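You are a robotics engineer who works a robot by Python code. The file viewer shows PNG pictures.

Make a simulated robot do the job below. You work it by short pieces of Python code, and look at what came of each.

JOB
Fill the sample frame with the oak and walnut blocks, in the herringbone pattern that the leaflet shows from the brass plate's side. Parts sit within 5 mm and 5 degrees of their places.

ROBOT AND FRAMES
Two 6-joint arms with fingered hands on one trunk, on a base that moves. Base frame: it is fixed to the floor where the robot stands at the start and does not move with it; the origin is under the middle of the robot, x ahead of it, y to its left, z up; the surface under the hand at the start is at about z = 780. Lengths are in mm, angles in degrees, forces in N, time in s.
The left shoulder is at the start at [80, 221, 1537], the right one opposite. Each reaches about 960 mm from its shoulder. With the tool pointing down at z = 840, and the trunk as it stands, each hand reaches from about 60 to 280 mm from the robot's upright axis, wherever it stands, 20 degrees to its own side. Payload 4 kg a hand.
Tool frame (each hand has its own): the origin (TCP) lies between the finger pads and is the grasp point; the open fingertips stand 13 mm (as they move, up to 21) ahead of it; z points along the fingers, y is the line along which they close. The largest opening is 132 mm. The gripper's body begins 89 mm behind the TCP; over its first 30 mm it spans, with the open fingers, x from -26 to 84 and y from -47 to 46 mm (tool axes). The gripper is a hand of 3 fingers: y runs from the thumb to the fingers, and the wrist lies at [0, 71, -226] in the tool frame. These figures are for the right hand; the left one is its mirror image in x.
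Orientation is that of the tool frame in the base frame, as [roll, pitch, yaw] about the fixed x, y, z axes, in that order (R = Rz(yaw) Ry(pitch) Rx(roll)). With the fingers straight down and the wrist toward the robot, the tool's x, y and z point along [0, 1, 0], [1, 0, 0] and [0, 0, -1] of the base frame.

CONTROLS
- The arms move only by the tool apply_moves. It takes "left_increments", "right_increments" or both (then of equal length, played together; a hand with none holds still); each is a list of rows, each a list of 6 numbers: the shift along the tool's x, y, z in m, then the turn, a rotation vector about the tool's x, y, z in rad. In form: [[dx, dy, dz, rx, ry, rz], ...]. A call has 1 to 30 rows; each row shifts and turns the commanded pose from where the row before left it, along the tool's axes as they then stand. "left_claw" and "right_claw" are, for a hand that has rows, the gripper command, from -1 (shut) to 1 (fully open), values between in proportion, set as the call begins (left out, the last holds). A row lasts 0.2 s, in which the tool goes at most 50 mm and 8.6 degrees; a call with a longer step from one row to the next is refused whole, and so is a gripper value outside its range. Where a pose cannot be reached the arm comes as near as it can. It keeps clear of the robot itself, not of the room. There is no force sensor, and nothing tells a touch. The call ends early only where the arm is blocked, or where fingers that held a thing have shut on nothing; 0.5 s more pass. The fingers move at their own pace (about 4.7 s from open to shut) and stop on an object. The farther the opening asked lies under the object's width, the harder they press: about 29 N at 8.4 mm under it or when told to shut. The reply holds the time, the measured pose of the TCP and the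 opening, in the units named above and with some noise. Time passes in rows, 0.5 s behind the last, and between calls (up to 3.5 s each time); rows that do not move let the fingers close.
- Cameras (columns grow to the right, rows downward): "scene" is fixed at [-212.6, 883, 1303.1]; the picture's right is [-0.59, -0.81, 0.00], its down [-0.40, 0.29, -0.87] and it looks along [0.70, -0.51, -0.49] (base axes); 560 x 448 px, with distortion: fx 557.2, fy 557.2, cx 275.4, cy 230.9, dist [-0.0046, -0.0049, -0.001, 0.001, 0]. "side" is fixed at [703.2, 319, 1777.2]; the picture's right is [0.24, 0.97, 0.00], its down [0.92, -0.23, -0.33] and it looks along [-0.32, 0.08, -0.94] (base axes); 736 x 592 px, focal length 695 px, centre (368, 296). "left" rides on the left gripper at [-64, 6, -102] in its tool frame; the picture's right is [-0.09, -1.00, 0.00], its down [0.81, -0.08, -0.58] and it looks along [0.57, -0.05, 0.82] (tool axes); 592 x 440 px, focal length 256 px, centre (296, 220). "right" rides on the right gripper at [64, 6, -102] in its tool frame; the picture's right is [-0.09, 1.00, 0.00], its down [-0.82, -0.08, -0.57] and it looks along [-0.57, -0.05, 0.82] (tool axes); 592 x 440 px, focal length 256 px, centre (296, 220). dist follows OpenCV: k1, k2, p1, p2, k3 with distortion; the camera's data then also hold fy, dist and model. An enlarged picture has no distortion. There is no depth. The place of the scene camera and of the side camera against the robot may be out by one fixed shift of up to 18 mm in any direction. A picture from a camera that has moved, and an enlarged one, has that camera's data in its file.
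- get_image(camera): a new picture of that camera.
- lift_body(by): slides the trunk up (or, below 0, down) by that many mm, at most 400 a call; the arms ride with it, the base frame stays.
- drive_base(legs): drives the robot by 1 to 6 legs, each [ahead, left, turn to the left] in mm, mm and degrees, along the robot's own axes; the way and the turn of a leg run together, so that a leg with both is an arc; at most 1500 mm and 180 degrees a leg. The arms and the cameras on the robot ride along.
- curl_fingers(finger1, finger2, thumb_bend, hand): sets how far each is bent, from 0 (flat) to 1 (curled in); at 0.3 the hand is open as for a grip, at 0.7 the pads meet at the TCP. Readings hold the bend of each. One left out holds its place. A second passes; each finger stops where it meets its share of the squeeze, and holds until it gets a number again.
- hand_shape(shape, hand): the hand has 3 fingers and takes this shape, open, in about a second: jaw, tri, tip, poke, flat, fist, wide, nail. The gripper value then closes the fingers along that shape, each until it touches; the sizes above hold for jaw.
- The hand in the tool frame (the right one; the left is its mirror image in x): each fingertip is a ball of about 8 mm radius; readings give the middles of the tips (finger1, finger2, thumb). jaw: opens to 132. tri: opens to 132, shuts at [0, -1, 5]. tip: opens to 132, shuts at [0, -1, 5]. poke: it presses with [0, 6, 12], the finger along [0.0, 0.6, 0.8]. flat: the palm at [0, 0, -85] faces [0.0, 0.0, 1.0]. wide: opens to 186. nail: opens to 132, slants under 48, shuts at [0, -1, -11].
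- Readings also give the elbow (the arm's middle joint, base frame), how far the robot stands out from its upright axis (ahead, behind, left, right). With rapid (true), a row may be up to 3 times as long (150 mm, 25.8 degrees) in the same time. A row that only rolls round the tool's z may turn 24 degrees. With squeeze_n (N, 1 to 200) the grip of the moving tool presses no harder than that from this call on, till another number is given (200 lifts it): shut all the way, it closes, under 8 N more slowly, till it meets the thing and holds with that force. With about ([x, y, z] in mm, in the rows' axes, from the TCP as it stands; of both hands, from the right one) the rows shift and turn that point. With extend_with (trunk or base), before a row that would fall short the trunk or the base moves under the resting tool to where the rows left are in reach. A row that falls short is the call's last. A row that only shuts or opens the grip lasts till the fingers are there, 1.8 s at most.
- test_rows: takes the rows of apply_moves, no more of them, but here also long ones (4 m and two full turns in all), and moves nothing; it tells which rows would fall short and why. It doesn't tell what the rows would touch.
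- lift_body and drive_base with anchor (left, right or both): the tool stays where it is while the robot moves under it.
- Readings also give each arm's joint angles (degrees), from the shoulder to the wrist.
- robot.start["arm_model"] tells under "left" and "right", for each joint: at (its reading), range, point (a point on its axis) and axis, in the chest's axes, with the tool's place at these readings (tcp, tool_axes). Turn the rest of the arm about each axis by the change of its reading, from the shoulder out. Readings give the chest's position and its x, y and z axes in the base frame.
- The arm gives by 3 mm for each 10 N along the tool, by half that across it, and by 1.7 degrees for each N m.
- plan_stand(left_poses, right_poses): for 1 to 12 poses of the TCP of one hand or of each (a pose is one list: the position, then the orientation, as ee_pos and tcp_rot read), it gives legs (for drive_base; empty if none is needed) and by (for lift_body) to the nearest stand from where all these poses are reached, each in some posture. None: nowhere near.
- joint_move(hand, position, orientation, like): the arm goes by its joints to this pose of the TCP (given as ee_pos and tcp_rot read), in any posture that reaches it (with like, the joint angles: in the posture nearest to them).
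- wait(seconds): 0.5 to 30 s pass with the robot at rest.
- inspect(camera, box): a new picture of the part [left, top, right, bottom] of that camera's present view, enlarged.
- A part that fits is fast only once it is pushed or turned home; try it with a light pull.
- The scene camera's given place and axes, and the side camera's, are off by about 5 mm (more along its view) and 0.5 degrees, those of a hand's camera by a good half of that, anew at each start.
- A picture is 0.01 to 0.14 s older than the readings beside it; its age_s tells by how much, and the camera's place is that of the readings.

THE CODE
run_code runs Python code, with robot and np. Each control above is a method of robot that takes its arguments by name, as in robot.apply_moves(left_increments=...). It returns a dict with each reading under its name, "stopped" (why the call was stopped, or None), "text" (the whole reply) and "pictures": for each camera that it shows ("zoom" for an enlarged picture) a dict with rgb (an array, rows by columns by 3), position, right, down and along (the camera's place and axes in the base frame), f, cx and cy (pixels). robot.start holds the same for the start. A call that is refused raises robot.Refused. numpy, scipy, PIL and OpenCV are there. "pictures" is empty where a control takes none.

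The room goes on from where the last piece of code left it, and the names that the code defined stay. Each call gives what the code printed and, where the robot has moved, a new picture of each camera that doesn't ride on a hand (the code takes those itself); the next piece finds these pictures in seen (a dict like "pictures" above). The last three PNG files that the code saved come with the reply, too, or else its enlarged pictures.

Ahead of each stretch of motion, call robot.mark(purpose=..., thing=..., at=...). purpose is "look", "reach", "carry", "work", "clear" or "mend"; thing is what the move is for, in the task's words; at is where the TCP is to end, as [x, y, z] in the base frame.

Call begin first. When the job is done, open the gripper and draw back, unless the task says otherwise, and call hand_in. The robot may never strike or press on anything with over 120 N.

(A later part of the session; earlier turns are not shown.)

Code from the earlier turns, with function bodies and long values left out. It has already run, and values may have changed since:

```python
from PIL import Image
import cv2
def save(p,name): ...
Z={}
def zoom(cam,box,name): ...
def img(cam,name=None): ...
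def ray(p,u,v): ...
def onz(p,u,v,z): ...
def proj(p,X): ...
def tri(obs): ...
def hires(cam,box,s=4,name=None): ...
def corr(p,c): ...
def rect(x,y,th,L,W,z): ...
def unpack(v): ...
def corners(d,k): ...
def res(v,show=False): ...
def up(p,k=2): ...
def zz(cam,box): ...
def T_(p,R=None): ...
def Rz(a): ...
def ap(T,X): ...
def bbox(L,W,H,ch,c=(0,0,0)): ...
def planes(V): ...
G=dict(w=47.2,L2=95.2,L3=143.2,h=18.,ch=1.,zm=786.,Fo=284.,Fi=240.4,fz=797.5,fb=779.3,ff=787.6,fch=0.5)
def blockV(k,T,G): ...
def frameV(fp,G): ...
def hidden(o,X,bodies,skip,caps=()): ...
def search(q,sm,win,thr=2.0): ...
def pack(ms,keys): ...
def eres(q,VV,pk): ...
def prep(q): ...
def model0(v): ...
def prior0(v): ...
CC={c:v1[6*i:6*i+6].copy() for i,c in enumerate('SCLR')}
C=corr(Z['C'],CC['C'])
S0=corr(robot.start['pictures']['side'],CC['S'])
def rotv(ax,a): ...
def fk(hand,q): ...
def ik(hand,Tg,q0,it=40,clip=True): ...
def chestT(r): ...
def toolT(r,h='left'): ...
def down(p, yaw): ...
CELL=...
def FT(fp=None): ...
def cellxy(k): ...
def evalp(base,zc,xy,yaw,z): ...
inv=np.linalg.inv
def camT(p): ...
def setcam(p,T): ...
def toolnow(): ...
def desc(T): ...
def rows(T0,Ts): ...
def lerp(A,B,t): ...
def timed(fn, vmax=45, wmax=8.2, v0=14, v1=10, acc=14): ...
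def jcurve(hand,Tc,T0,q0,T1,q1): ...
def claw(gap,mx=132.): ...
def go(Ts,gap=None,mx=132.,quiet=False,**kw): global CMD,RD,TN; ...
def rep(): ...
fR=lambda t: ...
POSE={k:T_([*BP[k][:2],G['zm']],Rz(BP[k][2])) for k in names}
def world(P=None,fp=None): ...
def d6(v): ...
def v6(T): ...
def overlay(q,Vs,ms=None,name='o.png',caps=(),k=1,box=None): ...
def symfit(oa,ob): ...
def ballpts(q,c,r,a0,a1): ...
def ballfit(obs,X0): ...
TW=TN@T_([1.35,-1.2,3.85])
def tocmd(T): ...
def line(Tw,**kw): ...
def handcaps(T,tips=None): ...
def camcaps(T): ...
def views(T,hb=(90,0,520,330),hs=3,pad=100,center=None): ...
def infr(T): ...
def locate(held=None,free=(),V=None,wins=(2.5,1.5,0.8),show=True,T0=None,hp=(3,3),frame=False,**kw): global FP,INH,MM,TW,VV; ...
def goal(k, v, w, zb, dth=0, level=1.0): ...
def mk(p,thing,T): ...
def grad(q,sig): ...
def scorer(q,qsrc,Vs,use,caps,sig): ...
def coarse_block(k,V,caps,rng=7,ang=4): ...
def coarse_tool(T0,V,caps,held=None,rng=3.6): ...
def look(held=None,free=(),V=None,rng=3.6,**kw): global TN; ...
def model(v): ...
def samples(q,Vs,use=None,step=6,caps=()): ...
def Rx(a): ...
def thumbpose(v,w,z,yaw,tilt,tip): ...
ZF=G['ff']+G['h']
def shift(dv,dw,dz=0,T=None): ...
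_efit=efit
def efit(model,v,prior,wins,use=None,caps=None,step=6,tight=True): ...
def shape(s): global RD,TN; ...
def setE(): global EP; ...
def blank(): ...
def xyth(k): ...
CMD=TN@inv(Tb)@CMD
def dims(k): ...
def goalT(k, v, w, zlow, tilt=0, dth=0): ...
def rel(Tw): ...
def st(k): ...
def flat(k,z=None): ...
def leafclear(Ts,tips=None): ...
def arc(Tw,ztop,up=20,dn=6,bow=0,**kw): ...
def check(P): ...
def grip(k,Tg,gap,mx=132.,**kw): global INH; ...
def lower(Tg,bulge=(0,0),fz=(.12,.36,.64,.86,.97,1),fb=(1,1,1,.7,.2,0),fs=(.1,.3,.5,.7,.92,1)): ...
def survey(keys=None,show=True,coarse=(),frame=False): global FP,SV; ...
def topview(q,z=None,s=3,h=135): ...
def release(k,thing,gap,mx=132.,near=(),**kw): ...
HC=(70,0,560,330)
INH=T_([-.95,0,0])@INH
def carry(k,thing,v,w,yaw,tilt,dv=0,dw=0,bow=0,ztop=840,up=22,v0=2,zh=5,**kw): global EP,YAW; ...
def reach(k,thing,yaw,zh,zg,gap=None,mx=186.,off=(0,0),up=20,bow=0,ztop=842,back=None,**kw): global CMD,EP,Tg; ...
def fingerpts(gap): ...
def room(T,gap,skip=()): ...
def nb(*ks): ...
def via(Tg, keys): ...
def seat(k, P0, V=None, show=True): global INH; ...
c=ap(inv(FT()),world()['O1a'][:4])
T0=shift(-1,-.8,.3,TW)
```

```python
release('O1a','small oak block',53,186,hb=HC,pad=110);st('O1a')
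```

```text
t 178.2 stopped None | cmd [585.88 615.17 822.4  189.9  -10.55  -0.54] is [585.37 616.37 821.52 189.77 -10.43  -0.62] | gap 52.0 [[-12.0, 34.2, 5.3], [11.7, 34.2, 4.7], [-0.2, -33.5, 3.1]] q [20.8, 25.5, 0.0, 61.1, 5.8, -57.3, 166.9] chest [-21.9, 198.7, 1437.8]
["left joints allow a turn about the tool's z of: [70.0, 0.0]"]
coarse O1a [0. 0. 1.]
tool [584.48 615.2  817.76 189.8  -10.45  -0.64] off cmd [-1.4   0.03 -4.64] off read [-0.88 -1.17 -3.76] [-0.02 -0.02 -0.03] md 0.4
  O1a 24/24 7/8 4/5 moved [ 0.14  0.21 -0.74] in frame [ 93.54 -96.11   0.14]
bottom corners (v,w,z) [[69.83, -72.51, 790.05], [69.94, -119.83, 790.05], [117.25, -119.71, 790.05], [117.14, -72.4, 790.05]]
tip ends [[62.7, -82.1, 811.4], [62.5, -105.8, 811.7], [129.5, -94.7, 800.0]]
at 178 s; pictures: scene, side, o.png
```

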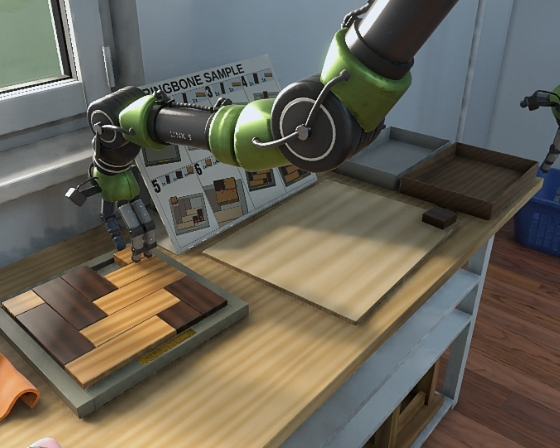

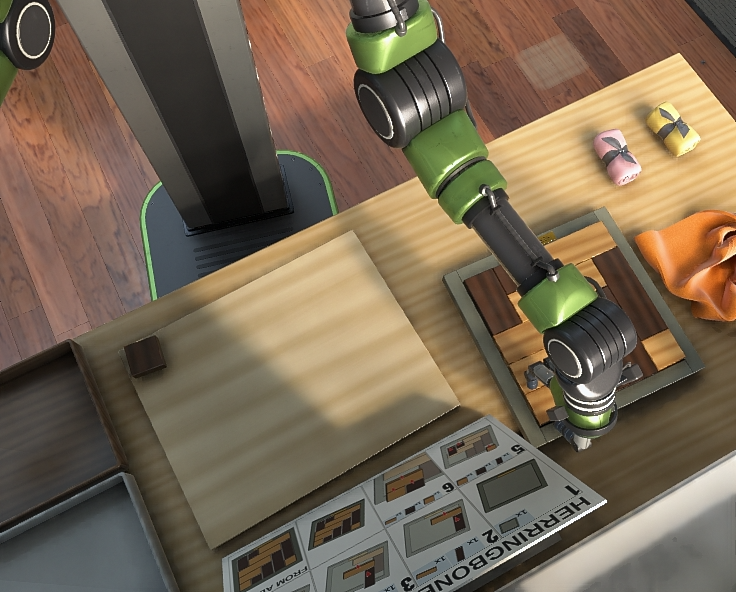

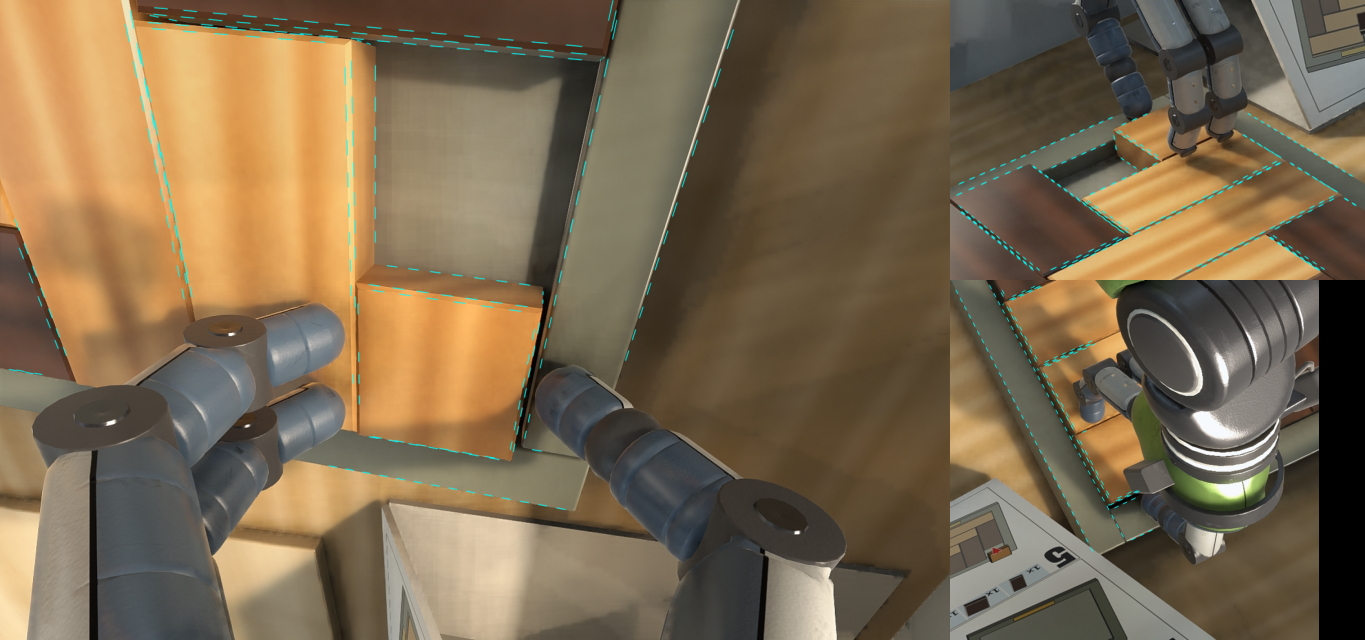

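```python
R0=corr(Z['r0'],CC['R']);X,e=tri([(R0,270,168),(C,1604,465)]);Tw=down([*xyth('W1a')[:2],804],xyth('W1a')[2]+180)
E_=ap(inv(Tw),[X,onz(S0,73,341,X[2]),onz(R0,172,209,X[2])]);print(X,e,E_)
EP=np.array([-.3,-.3,-5]);c0=CMD;CMD=shift(-1,0,6)
for b in (100,120,140):
    P=arc(T_([0,0,20])@Tw,848,up=14,dn=4,bow=b)
    if check(P) and leafclear(P)>20: break
CMD=c0
if E_[:,1].max()<-64 and reach('W1a','small walnut block',xyth('W1a')[2]+180,824,804,gap=55,ztop=848,back=(-1,0,6),up=14,bow=b,hb=HC,pad=80): survey()
```

```text
[526.22  25.16 814.79] [5.6, 5.6] [[-144.32  -63.44  -10.79]
 [  53.88  -86.77  -10.79]
 [ -12.33  -85.04  -10.79]]
rows 18 joint margin 4.5 leaflet 24.4
at 178 s; pictures: none, as the robot has not moved
```

```python
if reach('W1a','small walnut block',xyth('W1a')[2]+180,824,804,gap=55,ztop=848,back=(-1,0,6),up=14,bow=100,hb=HC,pad=80): survey()
```

```text
rows 20 joint margin 4.5 leaflet 24.4
t 183.0 stopped None | cmd [375.16  69.51 829.    97.5    0.     0.  ] is [372.39  69.48 826.35  97.54  -0.06  -0.04] | gap 55.1 [[-12.1, 35.1, 4.8], [11.9, 35.1, 5.5], [-0.1, -37.1, 3.8]] q [-42.2, 4.9, 0.0, 89.1, 27.4, -64.0, 134.3] chest [-23.3, 197.7, 1437.5]
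["left joints allow a turn about the tool's z of: [90.0, -30.0]"]
coarse W1a [0. 0. 0.]
tool [373.48  69.64 822.89  97.54  -0.06  -0.04] off cmd [-1.68  0.14 -6.11] off read [ 1.08  0.17 -3.46] [0. 0. 0.] md 0.0
  W1a 32/32 18/21 3/5 moved [ 0.01 -0.05 -0.12] in frame [-208.24 -593.41   -3.09]
top middle in tool [-1.25 -0.65 18.22]
frame shift [ 0.14 -0.01 -0.02] md 0.45
  O3a [-96.43  48.     0.11] v -120.22 -72.64 w -23.55 119.55
  W3a [-1.14 96.18  0.08] v -72.69 70.4 w 72.42 119.93
  W3b [48.03 48.37 -0.16] v -23.55 119.6 w 24.51 72.23
  O3b [-48.7    0.75   0.04] v -72.41 -24.99 w -70.77 72.28
  O3c [ -1.33 -47.83  -0.07] v -25.07 22.41 w -119.37 23.71
  W2b [71.63  0.94 -0.21] v 23.96 119.3 w -22.89 24.77
  W1b [-95.97 -47.18  -0.04] v -119.64 -72.29 w -70.85 -23.5
  W2a [-72.64 -94.69   0.15] v -120.29 -25.0 w -118.47 -70.91
  O1b [94.42 95.58 -0.18] v 70.69 118.16 w 71.85 119.31
  O2 [ 46.06 -71.35  -0.02] v 22.39 69.74 w -118.94 -23.76
  O1a [ 93.59 -96.24   0.14] v 69.88 117.31 w -119.95 -72.53
at 183 s; pictures: scene, side, o.png, top.png
```

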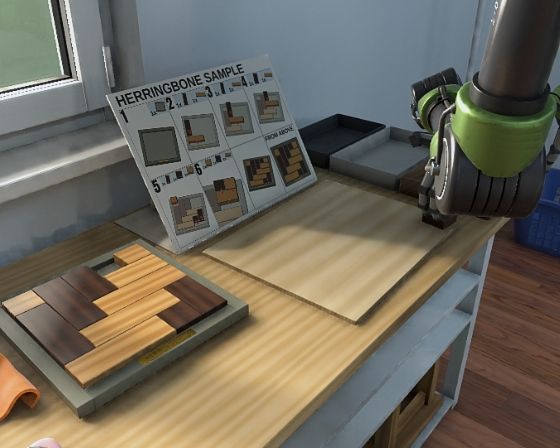

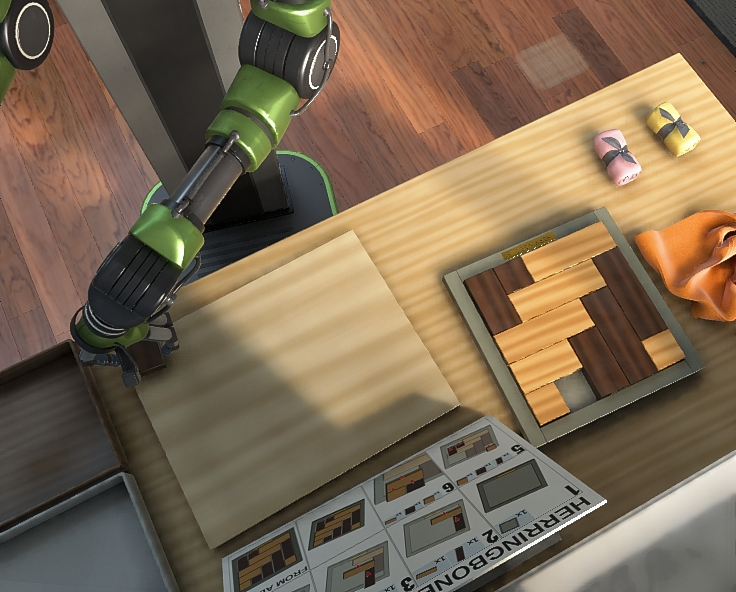

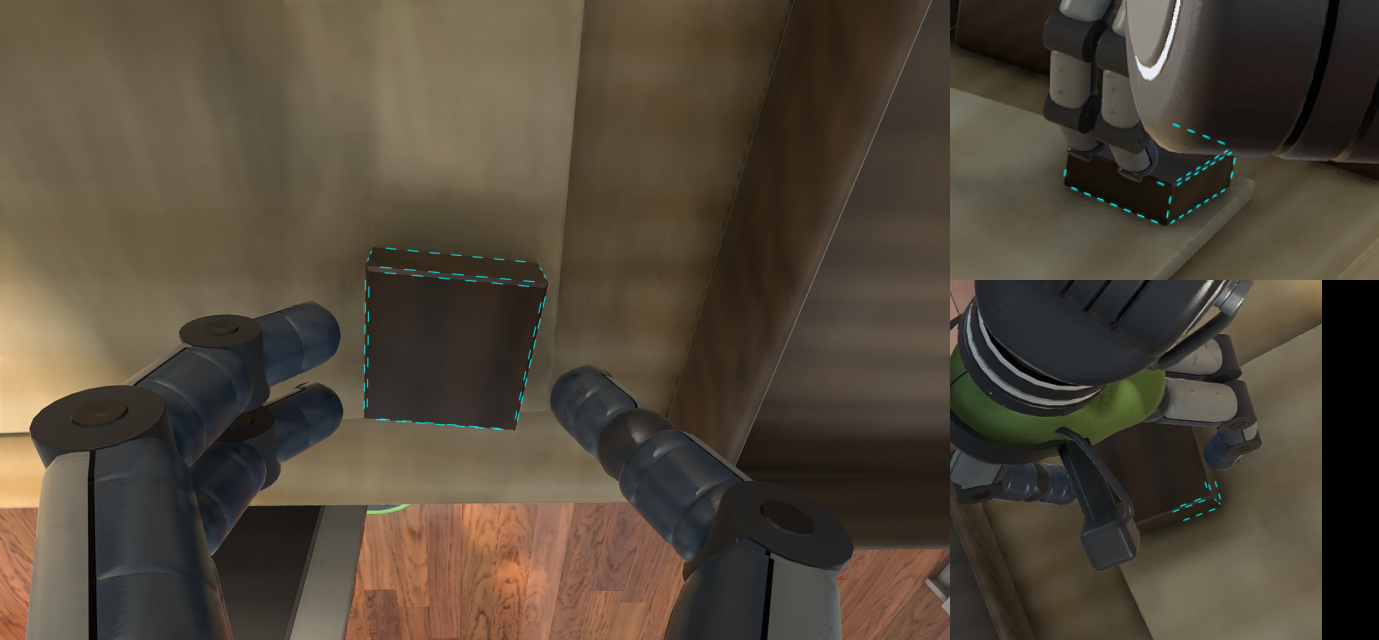

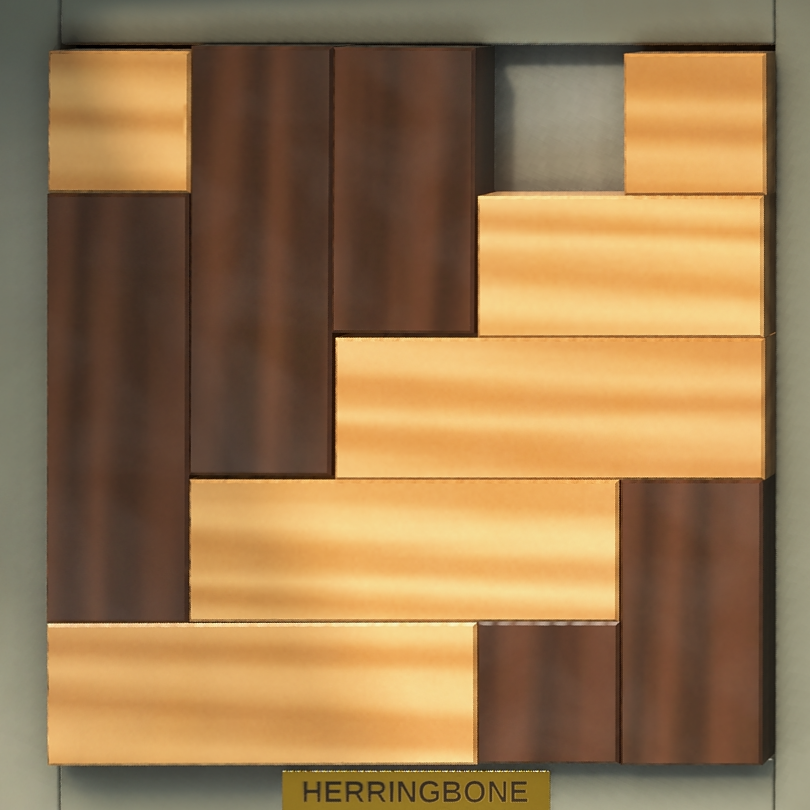

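```python
P0=POSE['W1a'].copy();Tg=down([*xyth('W1a')[:2],804.1],xyth('W1a')[2]+180)@T_([0,-.8,0])
grip('W1a',Tg,30,186,hb=HC,pad=80);seat('W1a',P0,show=False)
V11=(94.7,-47.7)
if ap(INH,[0,0,18])[2]<-0.9: carry('W1a','small walnut block',*V11,100.45,0,dv=1.6,dw=.3,ztop=842,zh=4,bow=50,hb=HC,pad=110,wins=(.7,))
```

```text
t 184.1 stopped None | cmd [376.59  68.26 810.21  97.38  -0.     0.  ] is [374.68  67.38 806.57  97.1   -0.02  -0.03] | gap 55.1 [[-12.1, 35.1, 4.8], [11.9, 35.1, 5.5], [-0.1, -37.1, 3.8]] q [-42.1, 5.5, 0.0, 85.2, 28.4, -61.4, 132.0] chest [-23.3, 197.7, 1437.5]
["left joints allow a turn about the tool's z of: [100.0, -30.0]"]
t 185.1 stopped None | cmd [376.59  68.26 810.21  97.38  -0.     0.  ] is [374.59  67.48 806.26  97.1   -0.03  -0.04] | gap 42.4 [[-11.7, 28.8, 5.2], [11.7, 28.6, 6.0], [0.1, -29.6, 3.6]] q [-42.1, 5.4, 0.0, 85.2, 28.4, -61.4, 132.0] chest [-23.1, 197.6, 1437.5]
["left joints allow a turn about the tool's z of: [100.0, -30.0]"]
tool [368.46  64.12 799.87  97.11  -0.03  -0.03] off cmd [ -8.12  -4.13 -10.33] off read [-6.13 -3.36 -6.38] [ 0.  0. -0.] md 0.0
  W1a 21/21 5/13 3/3 moved [ 0.4   0.04  0.97  0.29 -1.31  0.42] in frame [-215.32 -596.84   -2.95]
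  top middle in tool [ 0.05  0.81 -1.56] corner z [784.09 783.02 782.76 783.82]
tip middles below top [10.   10.82  8.43]
tool [368.51  64.3  799.89  97.1   -0.03  -0.03] off cmd [ -8.08  -3.96 -10.32] off read [-6.08 -3.18 -6.37] [ 0. -0.  0.] md 0.0
  W1a 6/25 5/10 4/4 moved [-0.   -0.02 -0.1   0.04  0.19 -0.  ] in frame [-207.92 -596.03   -2.92]
  top middle in tool [-7.11  1.91 -5.3 ] corner z [788.03 786.88 786.33 787.48]
rows 21 joint margin 12.7 leaflet 54.2
t 190.7 stopped None | cmd [568.14 657.83 829.83 100.01  -1.41   0.64] is [567.15 658.81 828.01  99.58  -1.42   0.64] | gap 42.6 [[-11.7, 28.8, 5.2], [12.2, 29.4, 4.8], [0.1, -29.6, 3.6]] q [31.3, 37.7, 0.0, 40.5, 35.3, -94.1, 66.1] chest [-22.3, 199.5, 1437.9]
["left joints allow a turn about the tool's z of: [20.0, -100.0]"]
tool [566.99 657.54 825.21  99.56  -1.41   0.67] off cmd [-1.15 -0.29 -4.62] off read [-0.16 -1.27 -2.8 ] [0.   0.03 0.02] md 0.38
  W1a 8/24 2/19 6/12 moved [ 0.45  0.12 -0.43  0.73 -0.96  0.39] in frame [ 94.93 -48.54  -0.06]
  top middle in tool [-7.    1.75 -4.86] corner z [812.69 811.91 811.33 812.12]
bottom corners (v,w,z) [[118.56, -72.21, 812.69], [118.61, -24.9, 811.91], [71.3, -24.86, 811.33], [71.25, -72.17, 812.12]]
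tip ends [[99.7, -21.0, 813.1], [75.8, -20.1, 813.8], [87.0, -79.3, 812.3]]
at 191 s; pictures: scene, side, o.png
```

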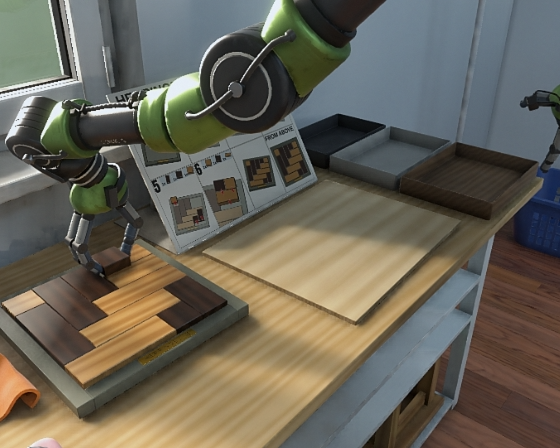

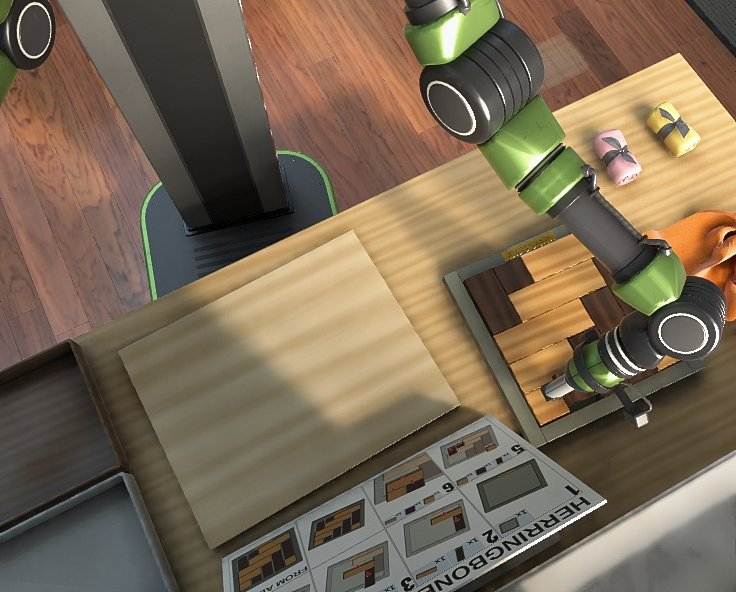

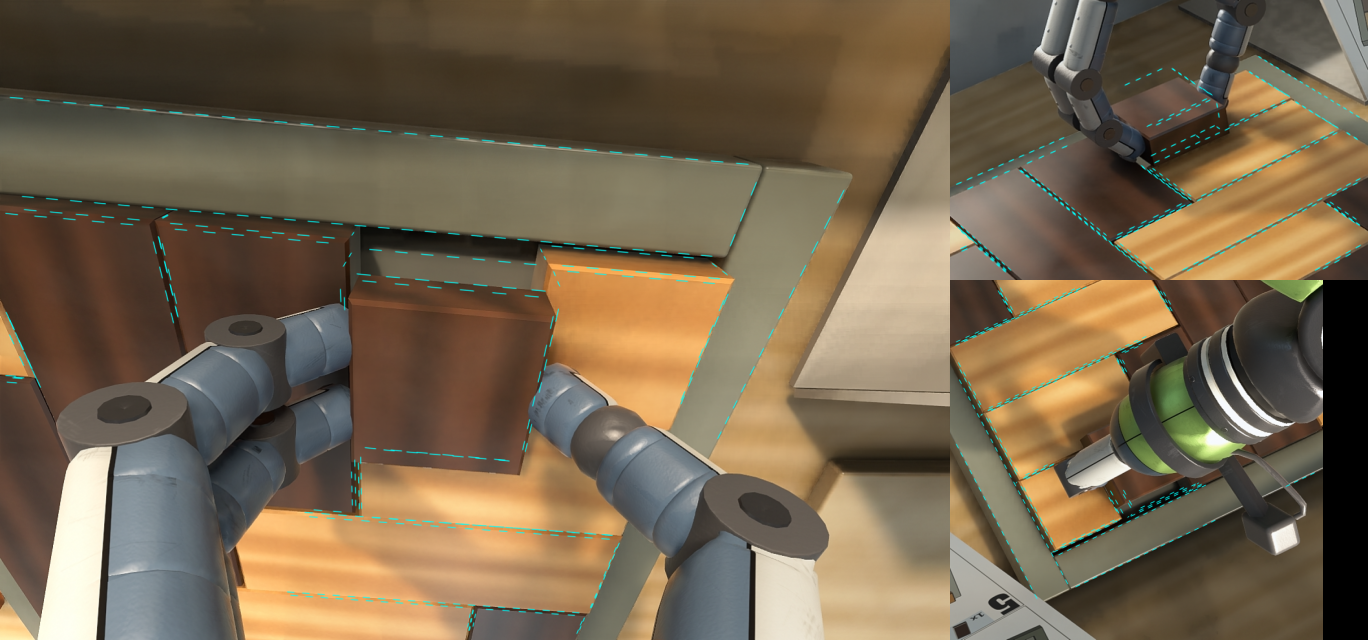

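```python
INH=T_(np.array([0.05,0.81,-1.56])-ap(INH,[0,0,18]))@INH
seat('W1a',TW@T_([0,0,.7])@INH,show=False);locate('W1a',['O2','O1a','W2b'],V=VV,T0=TW,wins=(.7,));st('W1a');nb('O2','O1a','W2b')
```

```text
tool [566.97 657.55 825.17  99.55  -1.42   0.69] off cmd [-1.17 -0.29 -4.66] off read [-0.18 -1.26 -2.84] [-0.    0.02  0.01] md 0.35
  W1a 20/23 19/19 7/8 moved [-0.01  0.01  0.03  0.    0.01 -0.  ] in frame [ 87.15 -49.18  -0.5 ]
  top middle in tool [ 0.18  0.54 -1.27] corner z [807.95 808.11 808.91 808.75]
tool [567.   657.58 825.17  99.55  -1.42   0.7 ] off cmd [-1.14 -0.25 -4.66] off read [-0.15 -1.23 -2.84] [ 0.    0.01 -0.01] md 0.35
  W1a 20/23 18/19 7/8 moved [ 0.02 -0.01 -0.02 -0.   -0.02 -0.01] in frame [ 87.17 -49.17  -0.5 ]
  O2 17/17 11/13 17/18 moved [-0.05  0.01 -0.02] in frame [ 46.07 -71.3   -0.04]
  O1a 13/16 7/7 9/14 moved [ 0.01 -0.23  0.04] in frame [ 93.82 -96.23   0.18]
  W2b 8/9 9/12 5/5 moved [0.08 0.08 0.01] in frame [71.71  1.02 -0.2 ]
  top middle in tool [ 0.19  0.52 -1.24] corner z [807.93 808.08 808.89 808.74]
bottom corners (v,w,z) [[110.62, -73.03, 807.93], [111.03, -25.71, 808.08], [63.72, -25.31, 808.89], [63.31, -72.62, 808.74]]
tip ends [[99.7, -21.0, 813.0], [75.9, -20.0, 813.7], [87.0, -79.2, 812.2]]
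O2 [[69.69, -118.91], [69.76, -23.74], [22.45, -23.7], [22.38, -118.87]]
O1a [[70.09, -72.65], [70.24, -119.96], [117.55, -119.82], [117.41, -72.5]]
W2b [[119.38, 24.51], [24.21, 24.84], [24.04, -22.47], [119.21, -22.81]]
at 191 s; pictures: o.png
```

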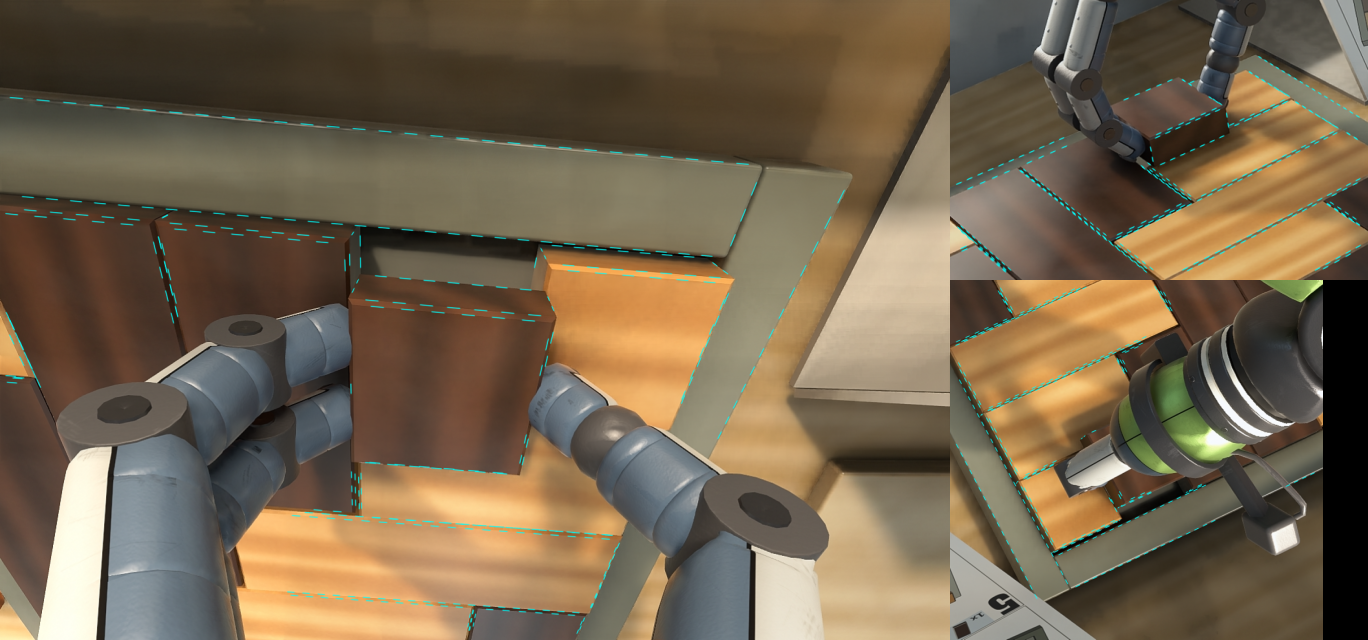

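```python
Tg=goalT('W1a',94.6,-47.5,805.7,0);mk('carry','small walnut block',Tg);A=CMD;B=rel(Tg);P=[]
for s,dz in((.25,1.3),(.7,1.3),(1,.6),(1,None),(1,None)):
    T=lerp(A,B,s);T[2,3]=A[2,3]+dz if dz else B[2,3];P.append(T)
P[3][2,3]=B[2,3]+1.2
go(P);TN=toolnow();locate('W1a',V=views(Tg,hb=HC,pad=110),T0=T_(Tg[:3,3],TN[:3,:3]),wins=(1.5,1.,.7),hp=(.3,.5));st('W1a')
```

```text
t 192.0 stopped None | cmd [574.86 660.83 827.13 100.53  -1.23  -0.34] is [574.1  660.54 825.18 100.28  -1.26  -0.46] | gap 42.6 [[-11.7, 28.8, 5.2], [12.2, 29.4, 4.8], [0.1, -29.6, 3.6]] q [31.3, 38.7, 0.0, 38.3, 35.8, -92.2, 65.2] chest [-22.2, 199.5, 1437.9]
["left joints allow a turn about the tool's z of: [20.0, -90.0]"]
tool [573.17 659.58 822.89 100.31  -1.26  -0.41] off cmd [-1.69 -1.25 -4.24] off read [-0.93 -0.97 -2.3 ] [ 0.    0.06 -0.02] md 0.43
  W1a 20/23 10/12 6/8 moved [-0.02  0.1   0.04  0.22  0.13  0.02] in frame [ 94.01 -48.35   0.25]
  top middle in tool [ 0.16  0.51 -1.29] corner z [806.25 806.37 806.08 805.96]
bottom corners (v,w,z) [[117.77, -71.9, 806.25], [117.57, -24.59, 806.37], [70.25, -24.8, 806.08], [70.46, -72.11, 805.96]]
tip ends [[105.9, -20.0, 810.9], [82.0, -19.3, 811.1], [93.9, -78.4, 810.0]]
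at 192 s; pictures: scene, side, o.png
```

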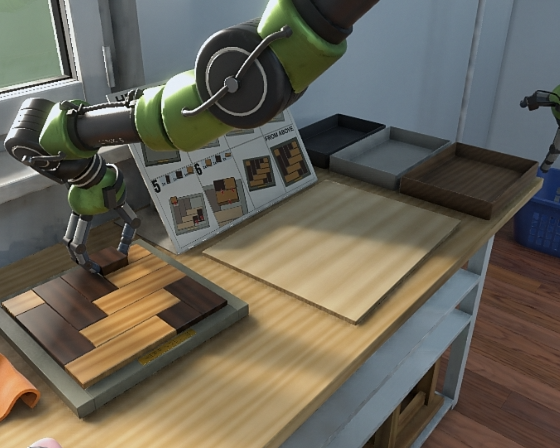

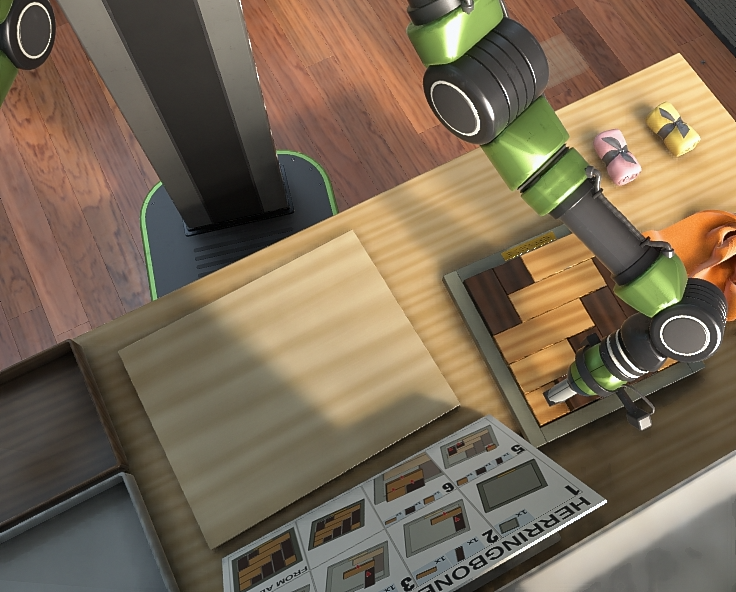

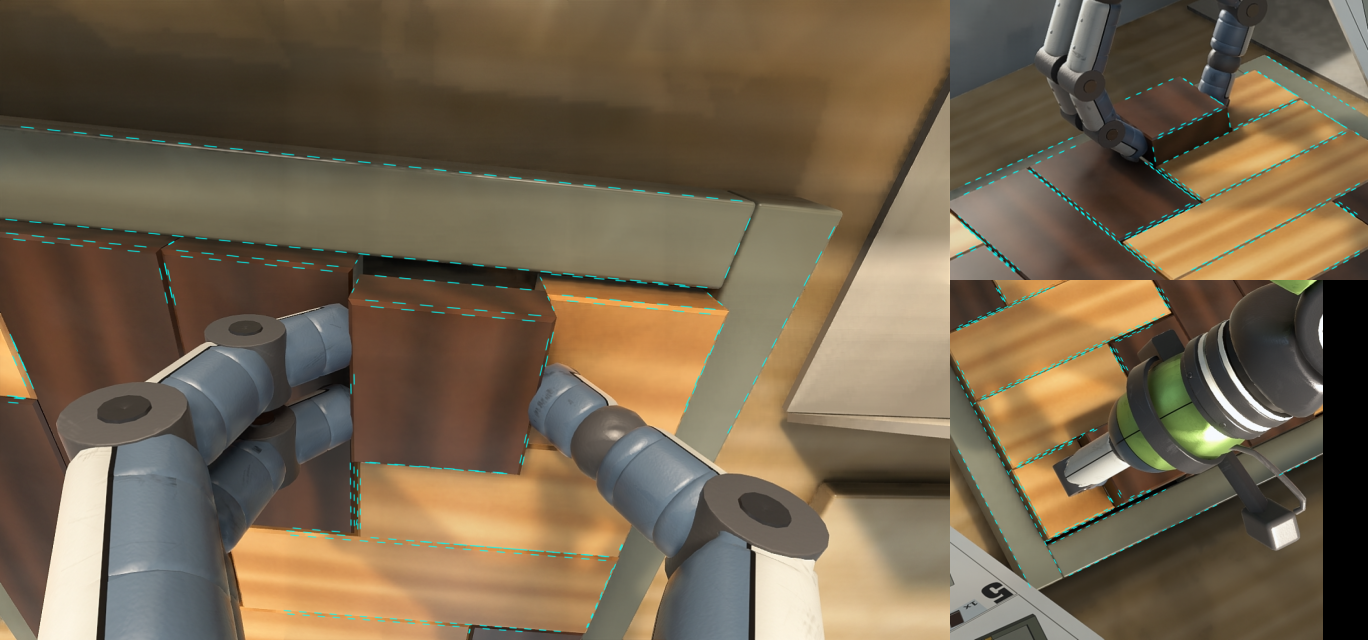

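```python
go([shift(.5,1.1,0)]);release('W1a','small walnut block',53,186,hb=HC,pad=110);st('W1a')
```

```text
t 192.4 stopped None | cmd [575.15 662.   827.13 100.53  -1.23  -0.34] is [574.77 662.57 824.73 100.2   -1.35  -0.41] | gap 42.6 [[-11.7, 28.8, 5.2], [12.2, 29.4, 4.8], [0.1, -29.6, 3.6]] q [31.4, 38.9, 0.0, 37.8, 35.8, -92.0, 65.0] chest [-22.3, 199.5, 1437.9]
["left joints allow a turn about the tool's z of: [20.0, -100.0]"]
t 193.3 stopped None | cmd [575.15 662.   827.13 100.53  -1.23  -0.34] is [574.77 662.75 824.83 100.22  -1.35  -0.41] | gap 50.7 [[-12.2, 33.7, 5.6], [11.8, 34.1, 5.5], [0.1, -33.8, 3.5]] q [31.4, 39.0, 0.0, 37.8, 35.8, -92.0, 65.0] chest [-22.3, 199.5, 1437.9]
["left joints allow a turn about the tool's z of: [20.0, -100.0]"]
coarse W1a [ 0.5  0.5 -1. ]
tool [573.46 660.89 822.5  100.25  -1.35  -0.39] off cmd [-1.69 -1.1  -4.62] off read [-1.3  -1.85 -2.33] [-0.    0.02 -0.03] md 0.38
  W1a 14/24 7/12 7/7 moved [-0.08  0.15  0.89] in frame [ 94.67 -48.77   0.14]
bottom corners (v,w,z) [[118.39, -72.37, 790.05], [118.27, -25.05, 790.05], [70.95, -25.17, 790.05], [71.07, -72.49, 790.05]]
tip ends [[107.0, -13.9, 810.3], [83.0, -13.4, 810.2], [94.4, -81.3, 809.6]]
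at 193 s; pictures: scene, side, o.png
```

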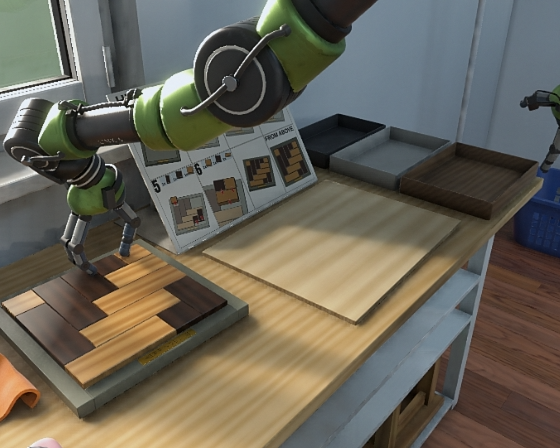

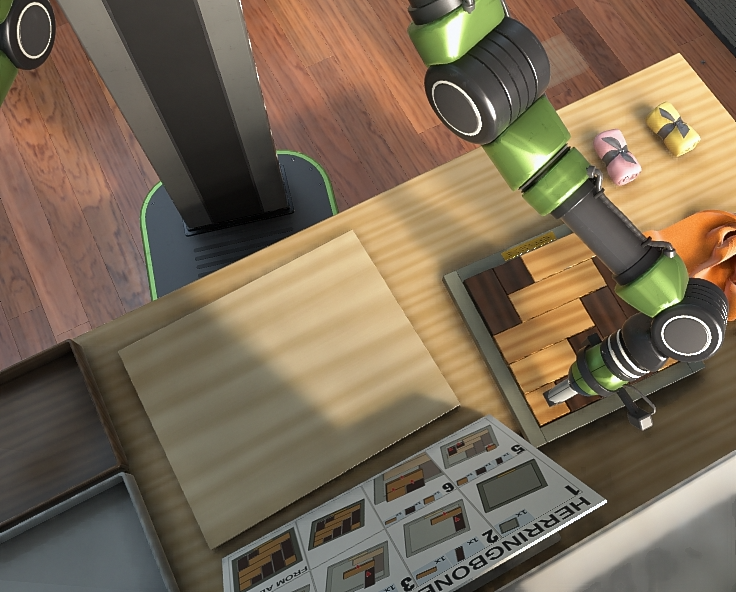

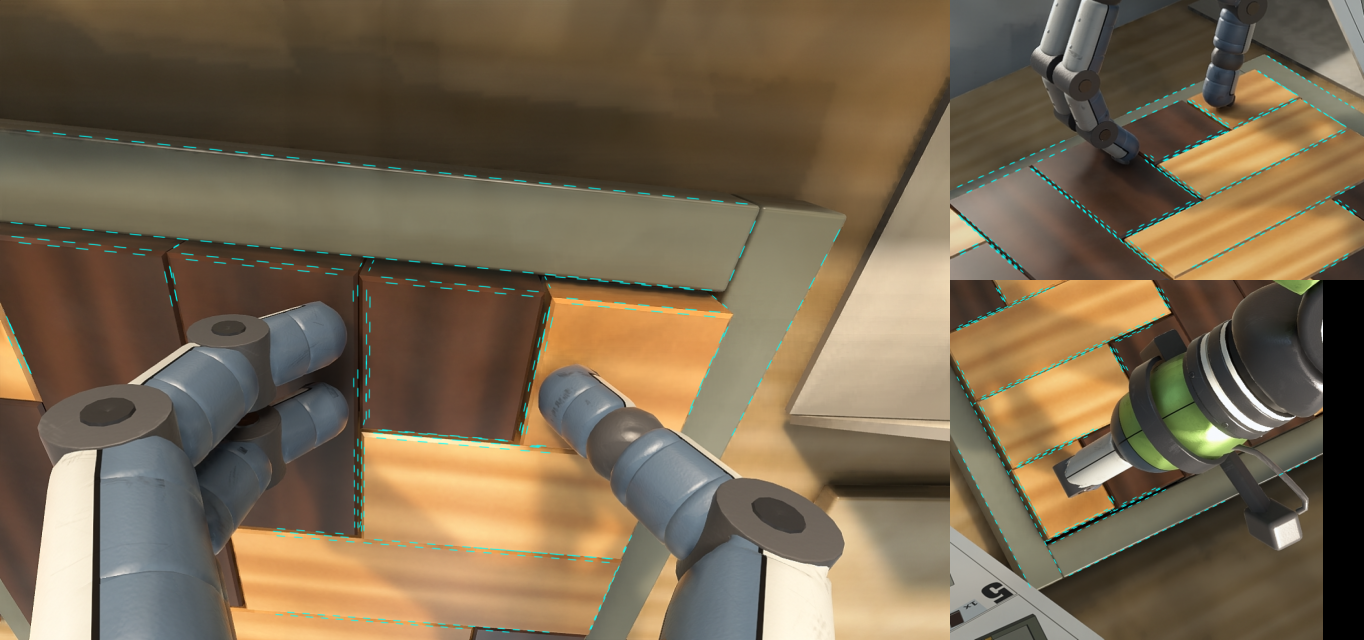

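```python
Tg=down([320,410,900],115);P=arc(Tg,900,up=25,dn=0,bow=30,v0=10,v1=10)
if check(P):
    mk('clear','sample frame',Tg);go(P,gap=135,mx=186)
POSE['W1a']=FT()@T_([94.5,-47.3,G['ff']],Rz(0));survey(coarse=['W1a'])
MAP=dict(O3a='P1',W3a='P2',O3b='P3',W3b='P4',W2b='P5',O3c='P6',W2a='P7',W1b='P8',O1b='P9',O1a='P10',W1a='P11',O2='P12')
for k,c in MAP.items():
    def model(v): Vs=world({**POSE,k:POSE[k]@d6(v)});return [(SV[1],Vs),(SV[2],Vs)]
    v,sd,mss,md=_efit(model,np.zeros(6),lambda v:v/2,[(.8,True),(.45,False),(.3,False)],use=[k],step=3)
    print(k,CELL[c],'off',round(float(np.linalg.norm(POSE[k][:2,3]-cellxy(c))),2),'turn',infr(POSE[k])[2].round(2),'top z',(model(v)[0][1][k][8:,2]-ZF).round(1))
lf=zz('scene',[255,130,325,196])['rgb'];Hm=cv2.getPerspectiveTransform(np.float32([(144,118),(322,44),(423,299),(253,384)]),np.float32([(0,0),(600,0),(600,600),(0,600)]))
Image.fromarray(np.hstack([cv2.warpPerspective(lf,Hm,(600,600)),cv2.resize(topview(SV[2],h=144),(600,600),interpolation=cv2.INTER_AREA)])).save('top.png');save(SV[1],'c.png')
```

```text
rows 12 joint margin 4.7 leaflet 58.4
t 196.3 stopped None | cmd [321.69 411.1  904.62 115.     0.    -0.  ] is [318.82 410.94 903.19 114.98  -0.56  -0.14] | gap 134.0 [[-11.2, 75.3, 3.8], [12.7, 74.4, 4.1], [0.0, -77.0, 4.3]] q [13.3, -21.2, 0.0, 126.9, 38.6, -94.8, 108.7] chest [-23.6, 198.2, 1437.8]
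["left joints allow a turn about the tool's z of: [30.0, -50.0]"]
W1a [-0.5 -0.5 -2. ]
frame shift [ 0.12 -0.01 -0.03] md 0.47
  O3a [-96.43  48.     0.11] v -120.22 -72.63 w -23.55 119.55
  W3a [-1.15 96.18  0.08] v -72.69 70.39 w 72.42 119.93
  W3b [48.03 48.37 -0.16] v -23.54 119.61 w 24.52 72.23
  O3b [-48.68   0.75   0.03] v -72.37 -24.99 w -70.77 72.27
  O3c [ -1.33 -47.83  -0.07] v -25.07 22.42 w -119.37 23.71
  W2b [71.63  0.96 -0.15] v 23.99 119.28 w -22.83 24.74
  W1b [-95.98 -47.18  -0.03] v -119.65 -72.31 w -70.85 -23.51
  W2a [-72.67 -94.67   0.11] v -120.3 -25.03 w -118.42 -70.92
  O1b [94.42 95.58 -0.18] v 70.69 118.15 w 71.85 119.31
  O2 [ 46.06 -71.35  -0.02] v 22.38 69.73 w -118.95 -23.76
  O1a [ 93.6  -96.22   0.14] v 69.89 117.32 w -119.93 -72.5
  W1a [ 94.29 -47.09  -0.62] v 70.38 118.2 w -71.0 -23.18
O3a (1, 0, 'O3') off 0.63 turn 0.11 top z [ 0.3  0.  -0.1  0.2]
W3a (0, 2, 'W3') off 1.21 turn 0.08 top z [ 0.3  0.5  0.2 -0.1]
O3b (2, 1, 'O3') off 1.09 turn 0.03 top z [-0.1  0.4  0.3 -0.2]
W3b (1, 3, 'W3') off 0.49 turn -0.16 top z [-0.2  0.1  0.  -0.2]
W2b (2, 3.5, 'W2') off 0.98 turn -0.15 top z [-0.6 -0.3  0.  -0.3]
O3c (3, 2, 'O3') off 1.33 turn -0.07 top z [-0.1 -0.3 -0.3 -0.1]
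W2a (4, 0.5, 'W2') off 1.4 turn 0.11 top z [-0.2 -0.2  0.3  0.2]
W1b (3, 0, 'W1') off 0.74 turn -0.03 top z [-0.  -0.3 -0.3 -0.1]
O1b (0, 4, 'O1') off 1.4 turn -0.18 top z [ 0.1 -0.  -0.2 -0.1]
O1a (4, 4, 'O1') off 2.24 turn 0.14 top z [-0.3 -0.4 -0.3 -0.2]
W1a (3, 4, 'W1') off 1.71 turn -0.62 top z [-0.2 -0.5 -0.3 -0.1]
O2 (3.5, 3, 'O2') off 1.91 turn -0.02 top z [-0.3 -0.2 -0.1 -0.3]
at 196 s; pictures: scene, side, top.png, c.png
```

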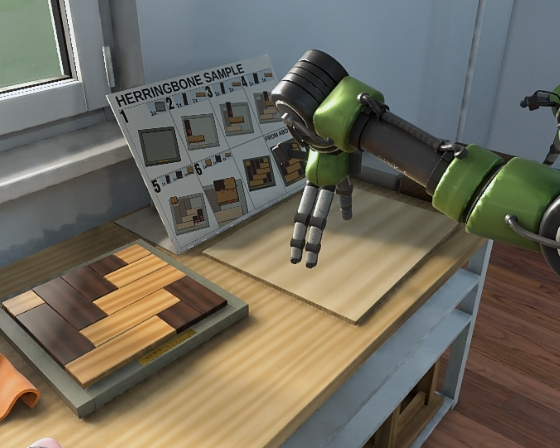

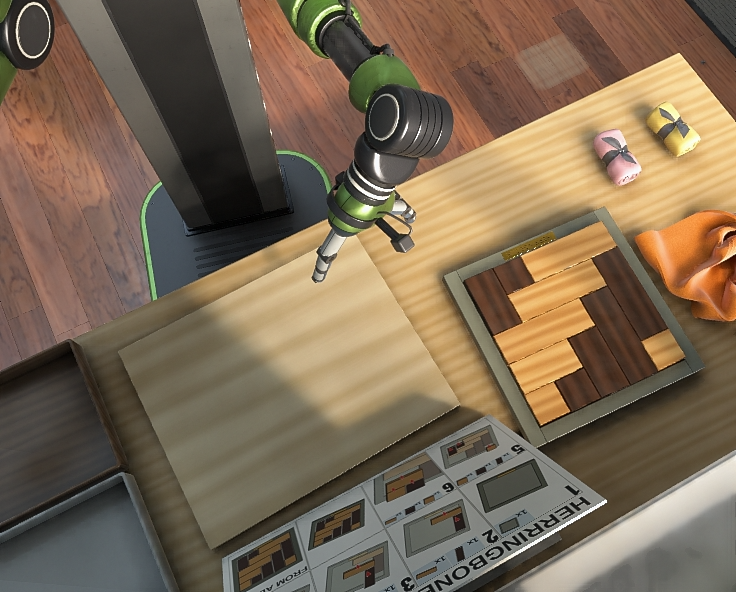

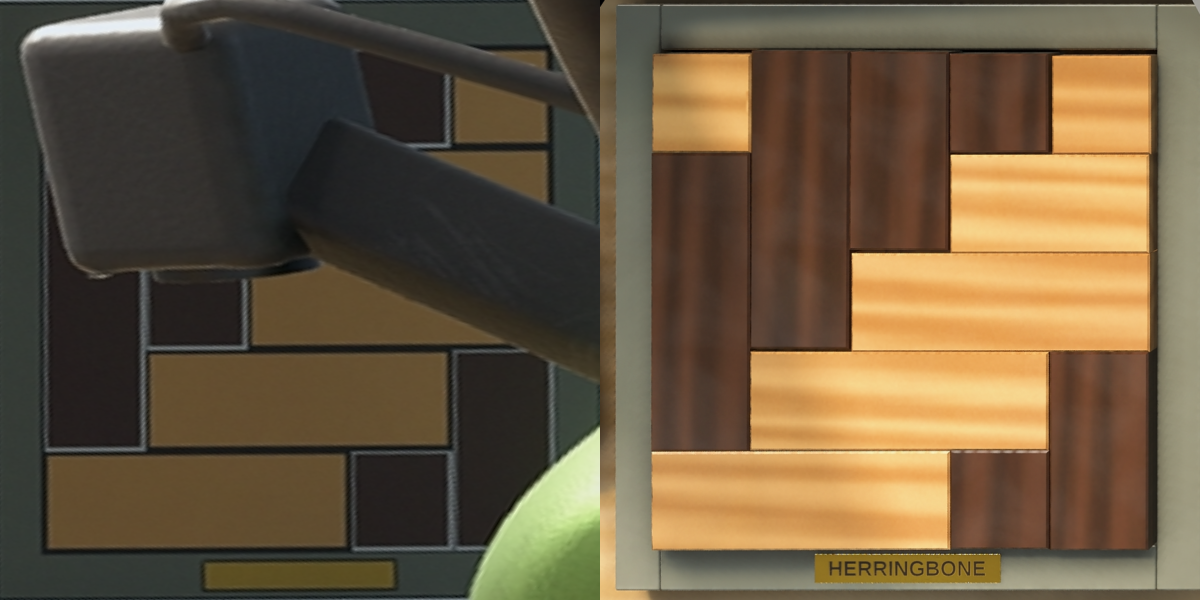

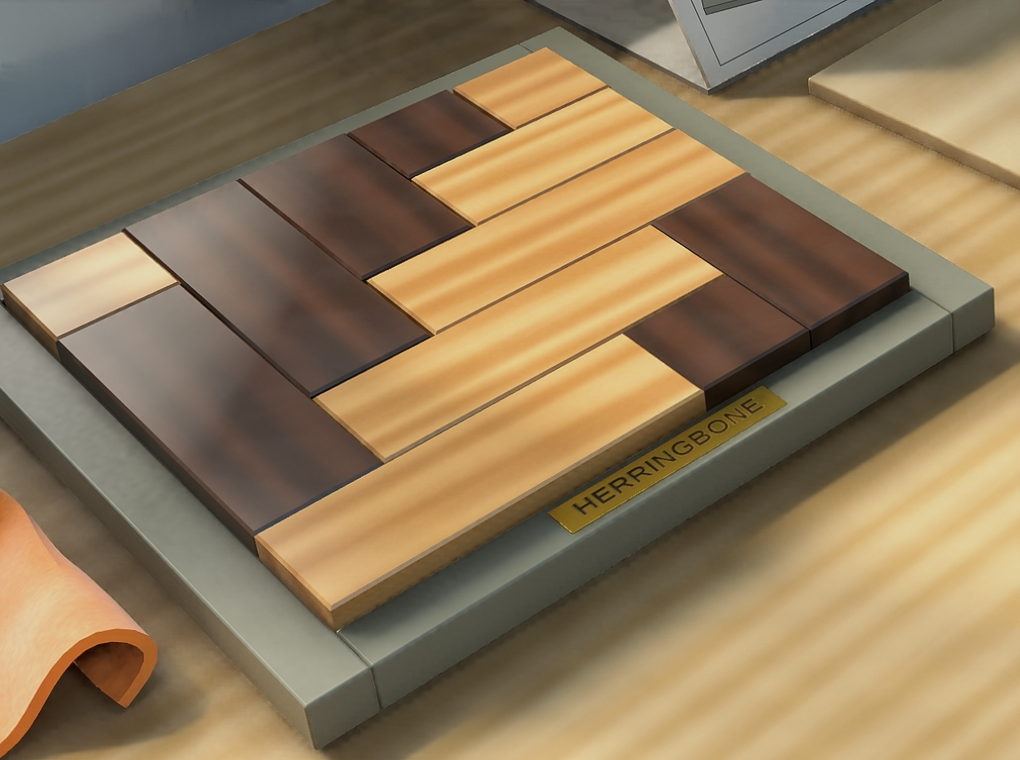

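Request:
hand_in()

```text
Handed in.
```

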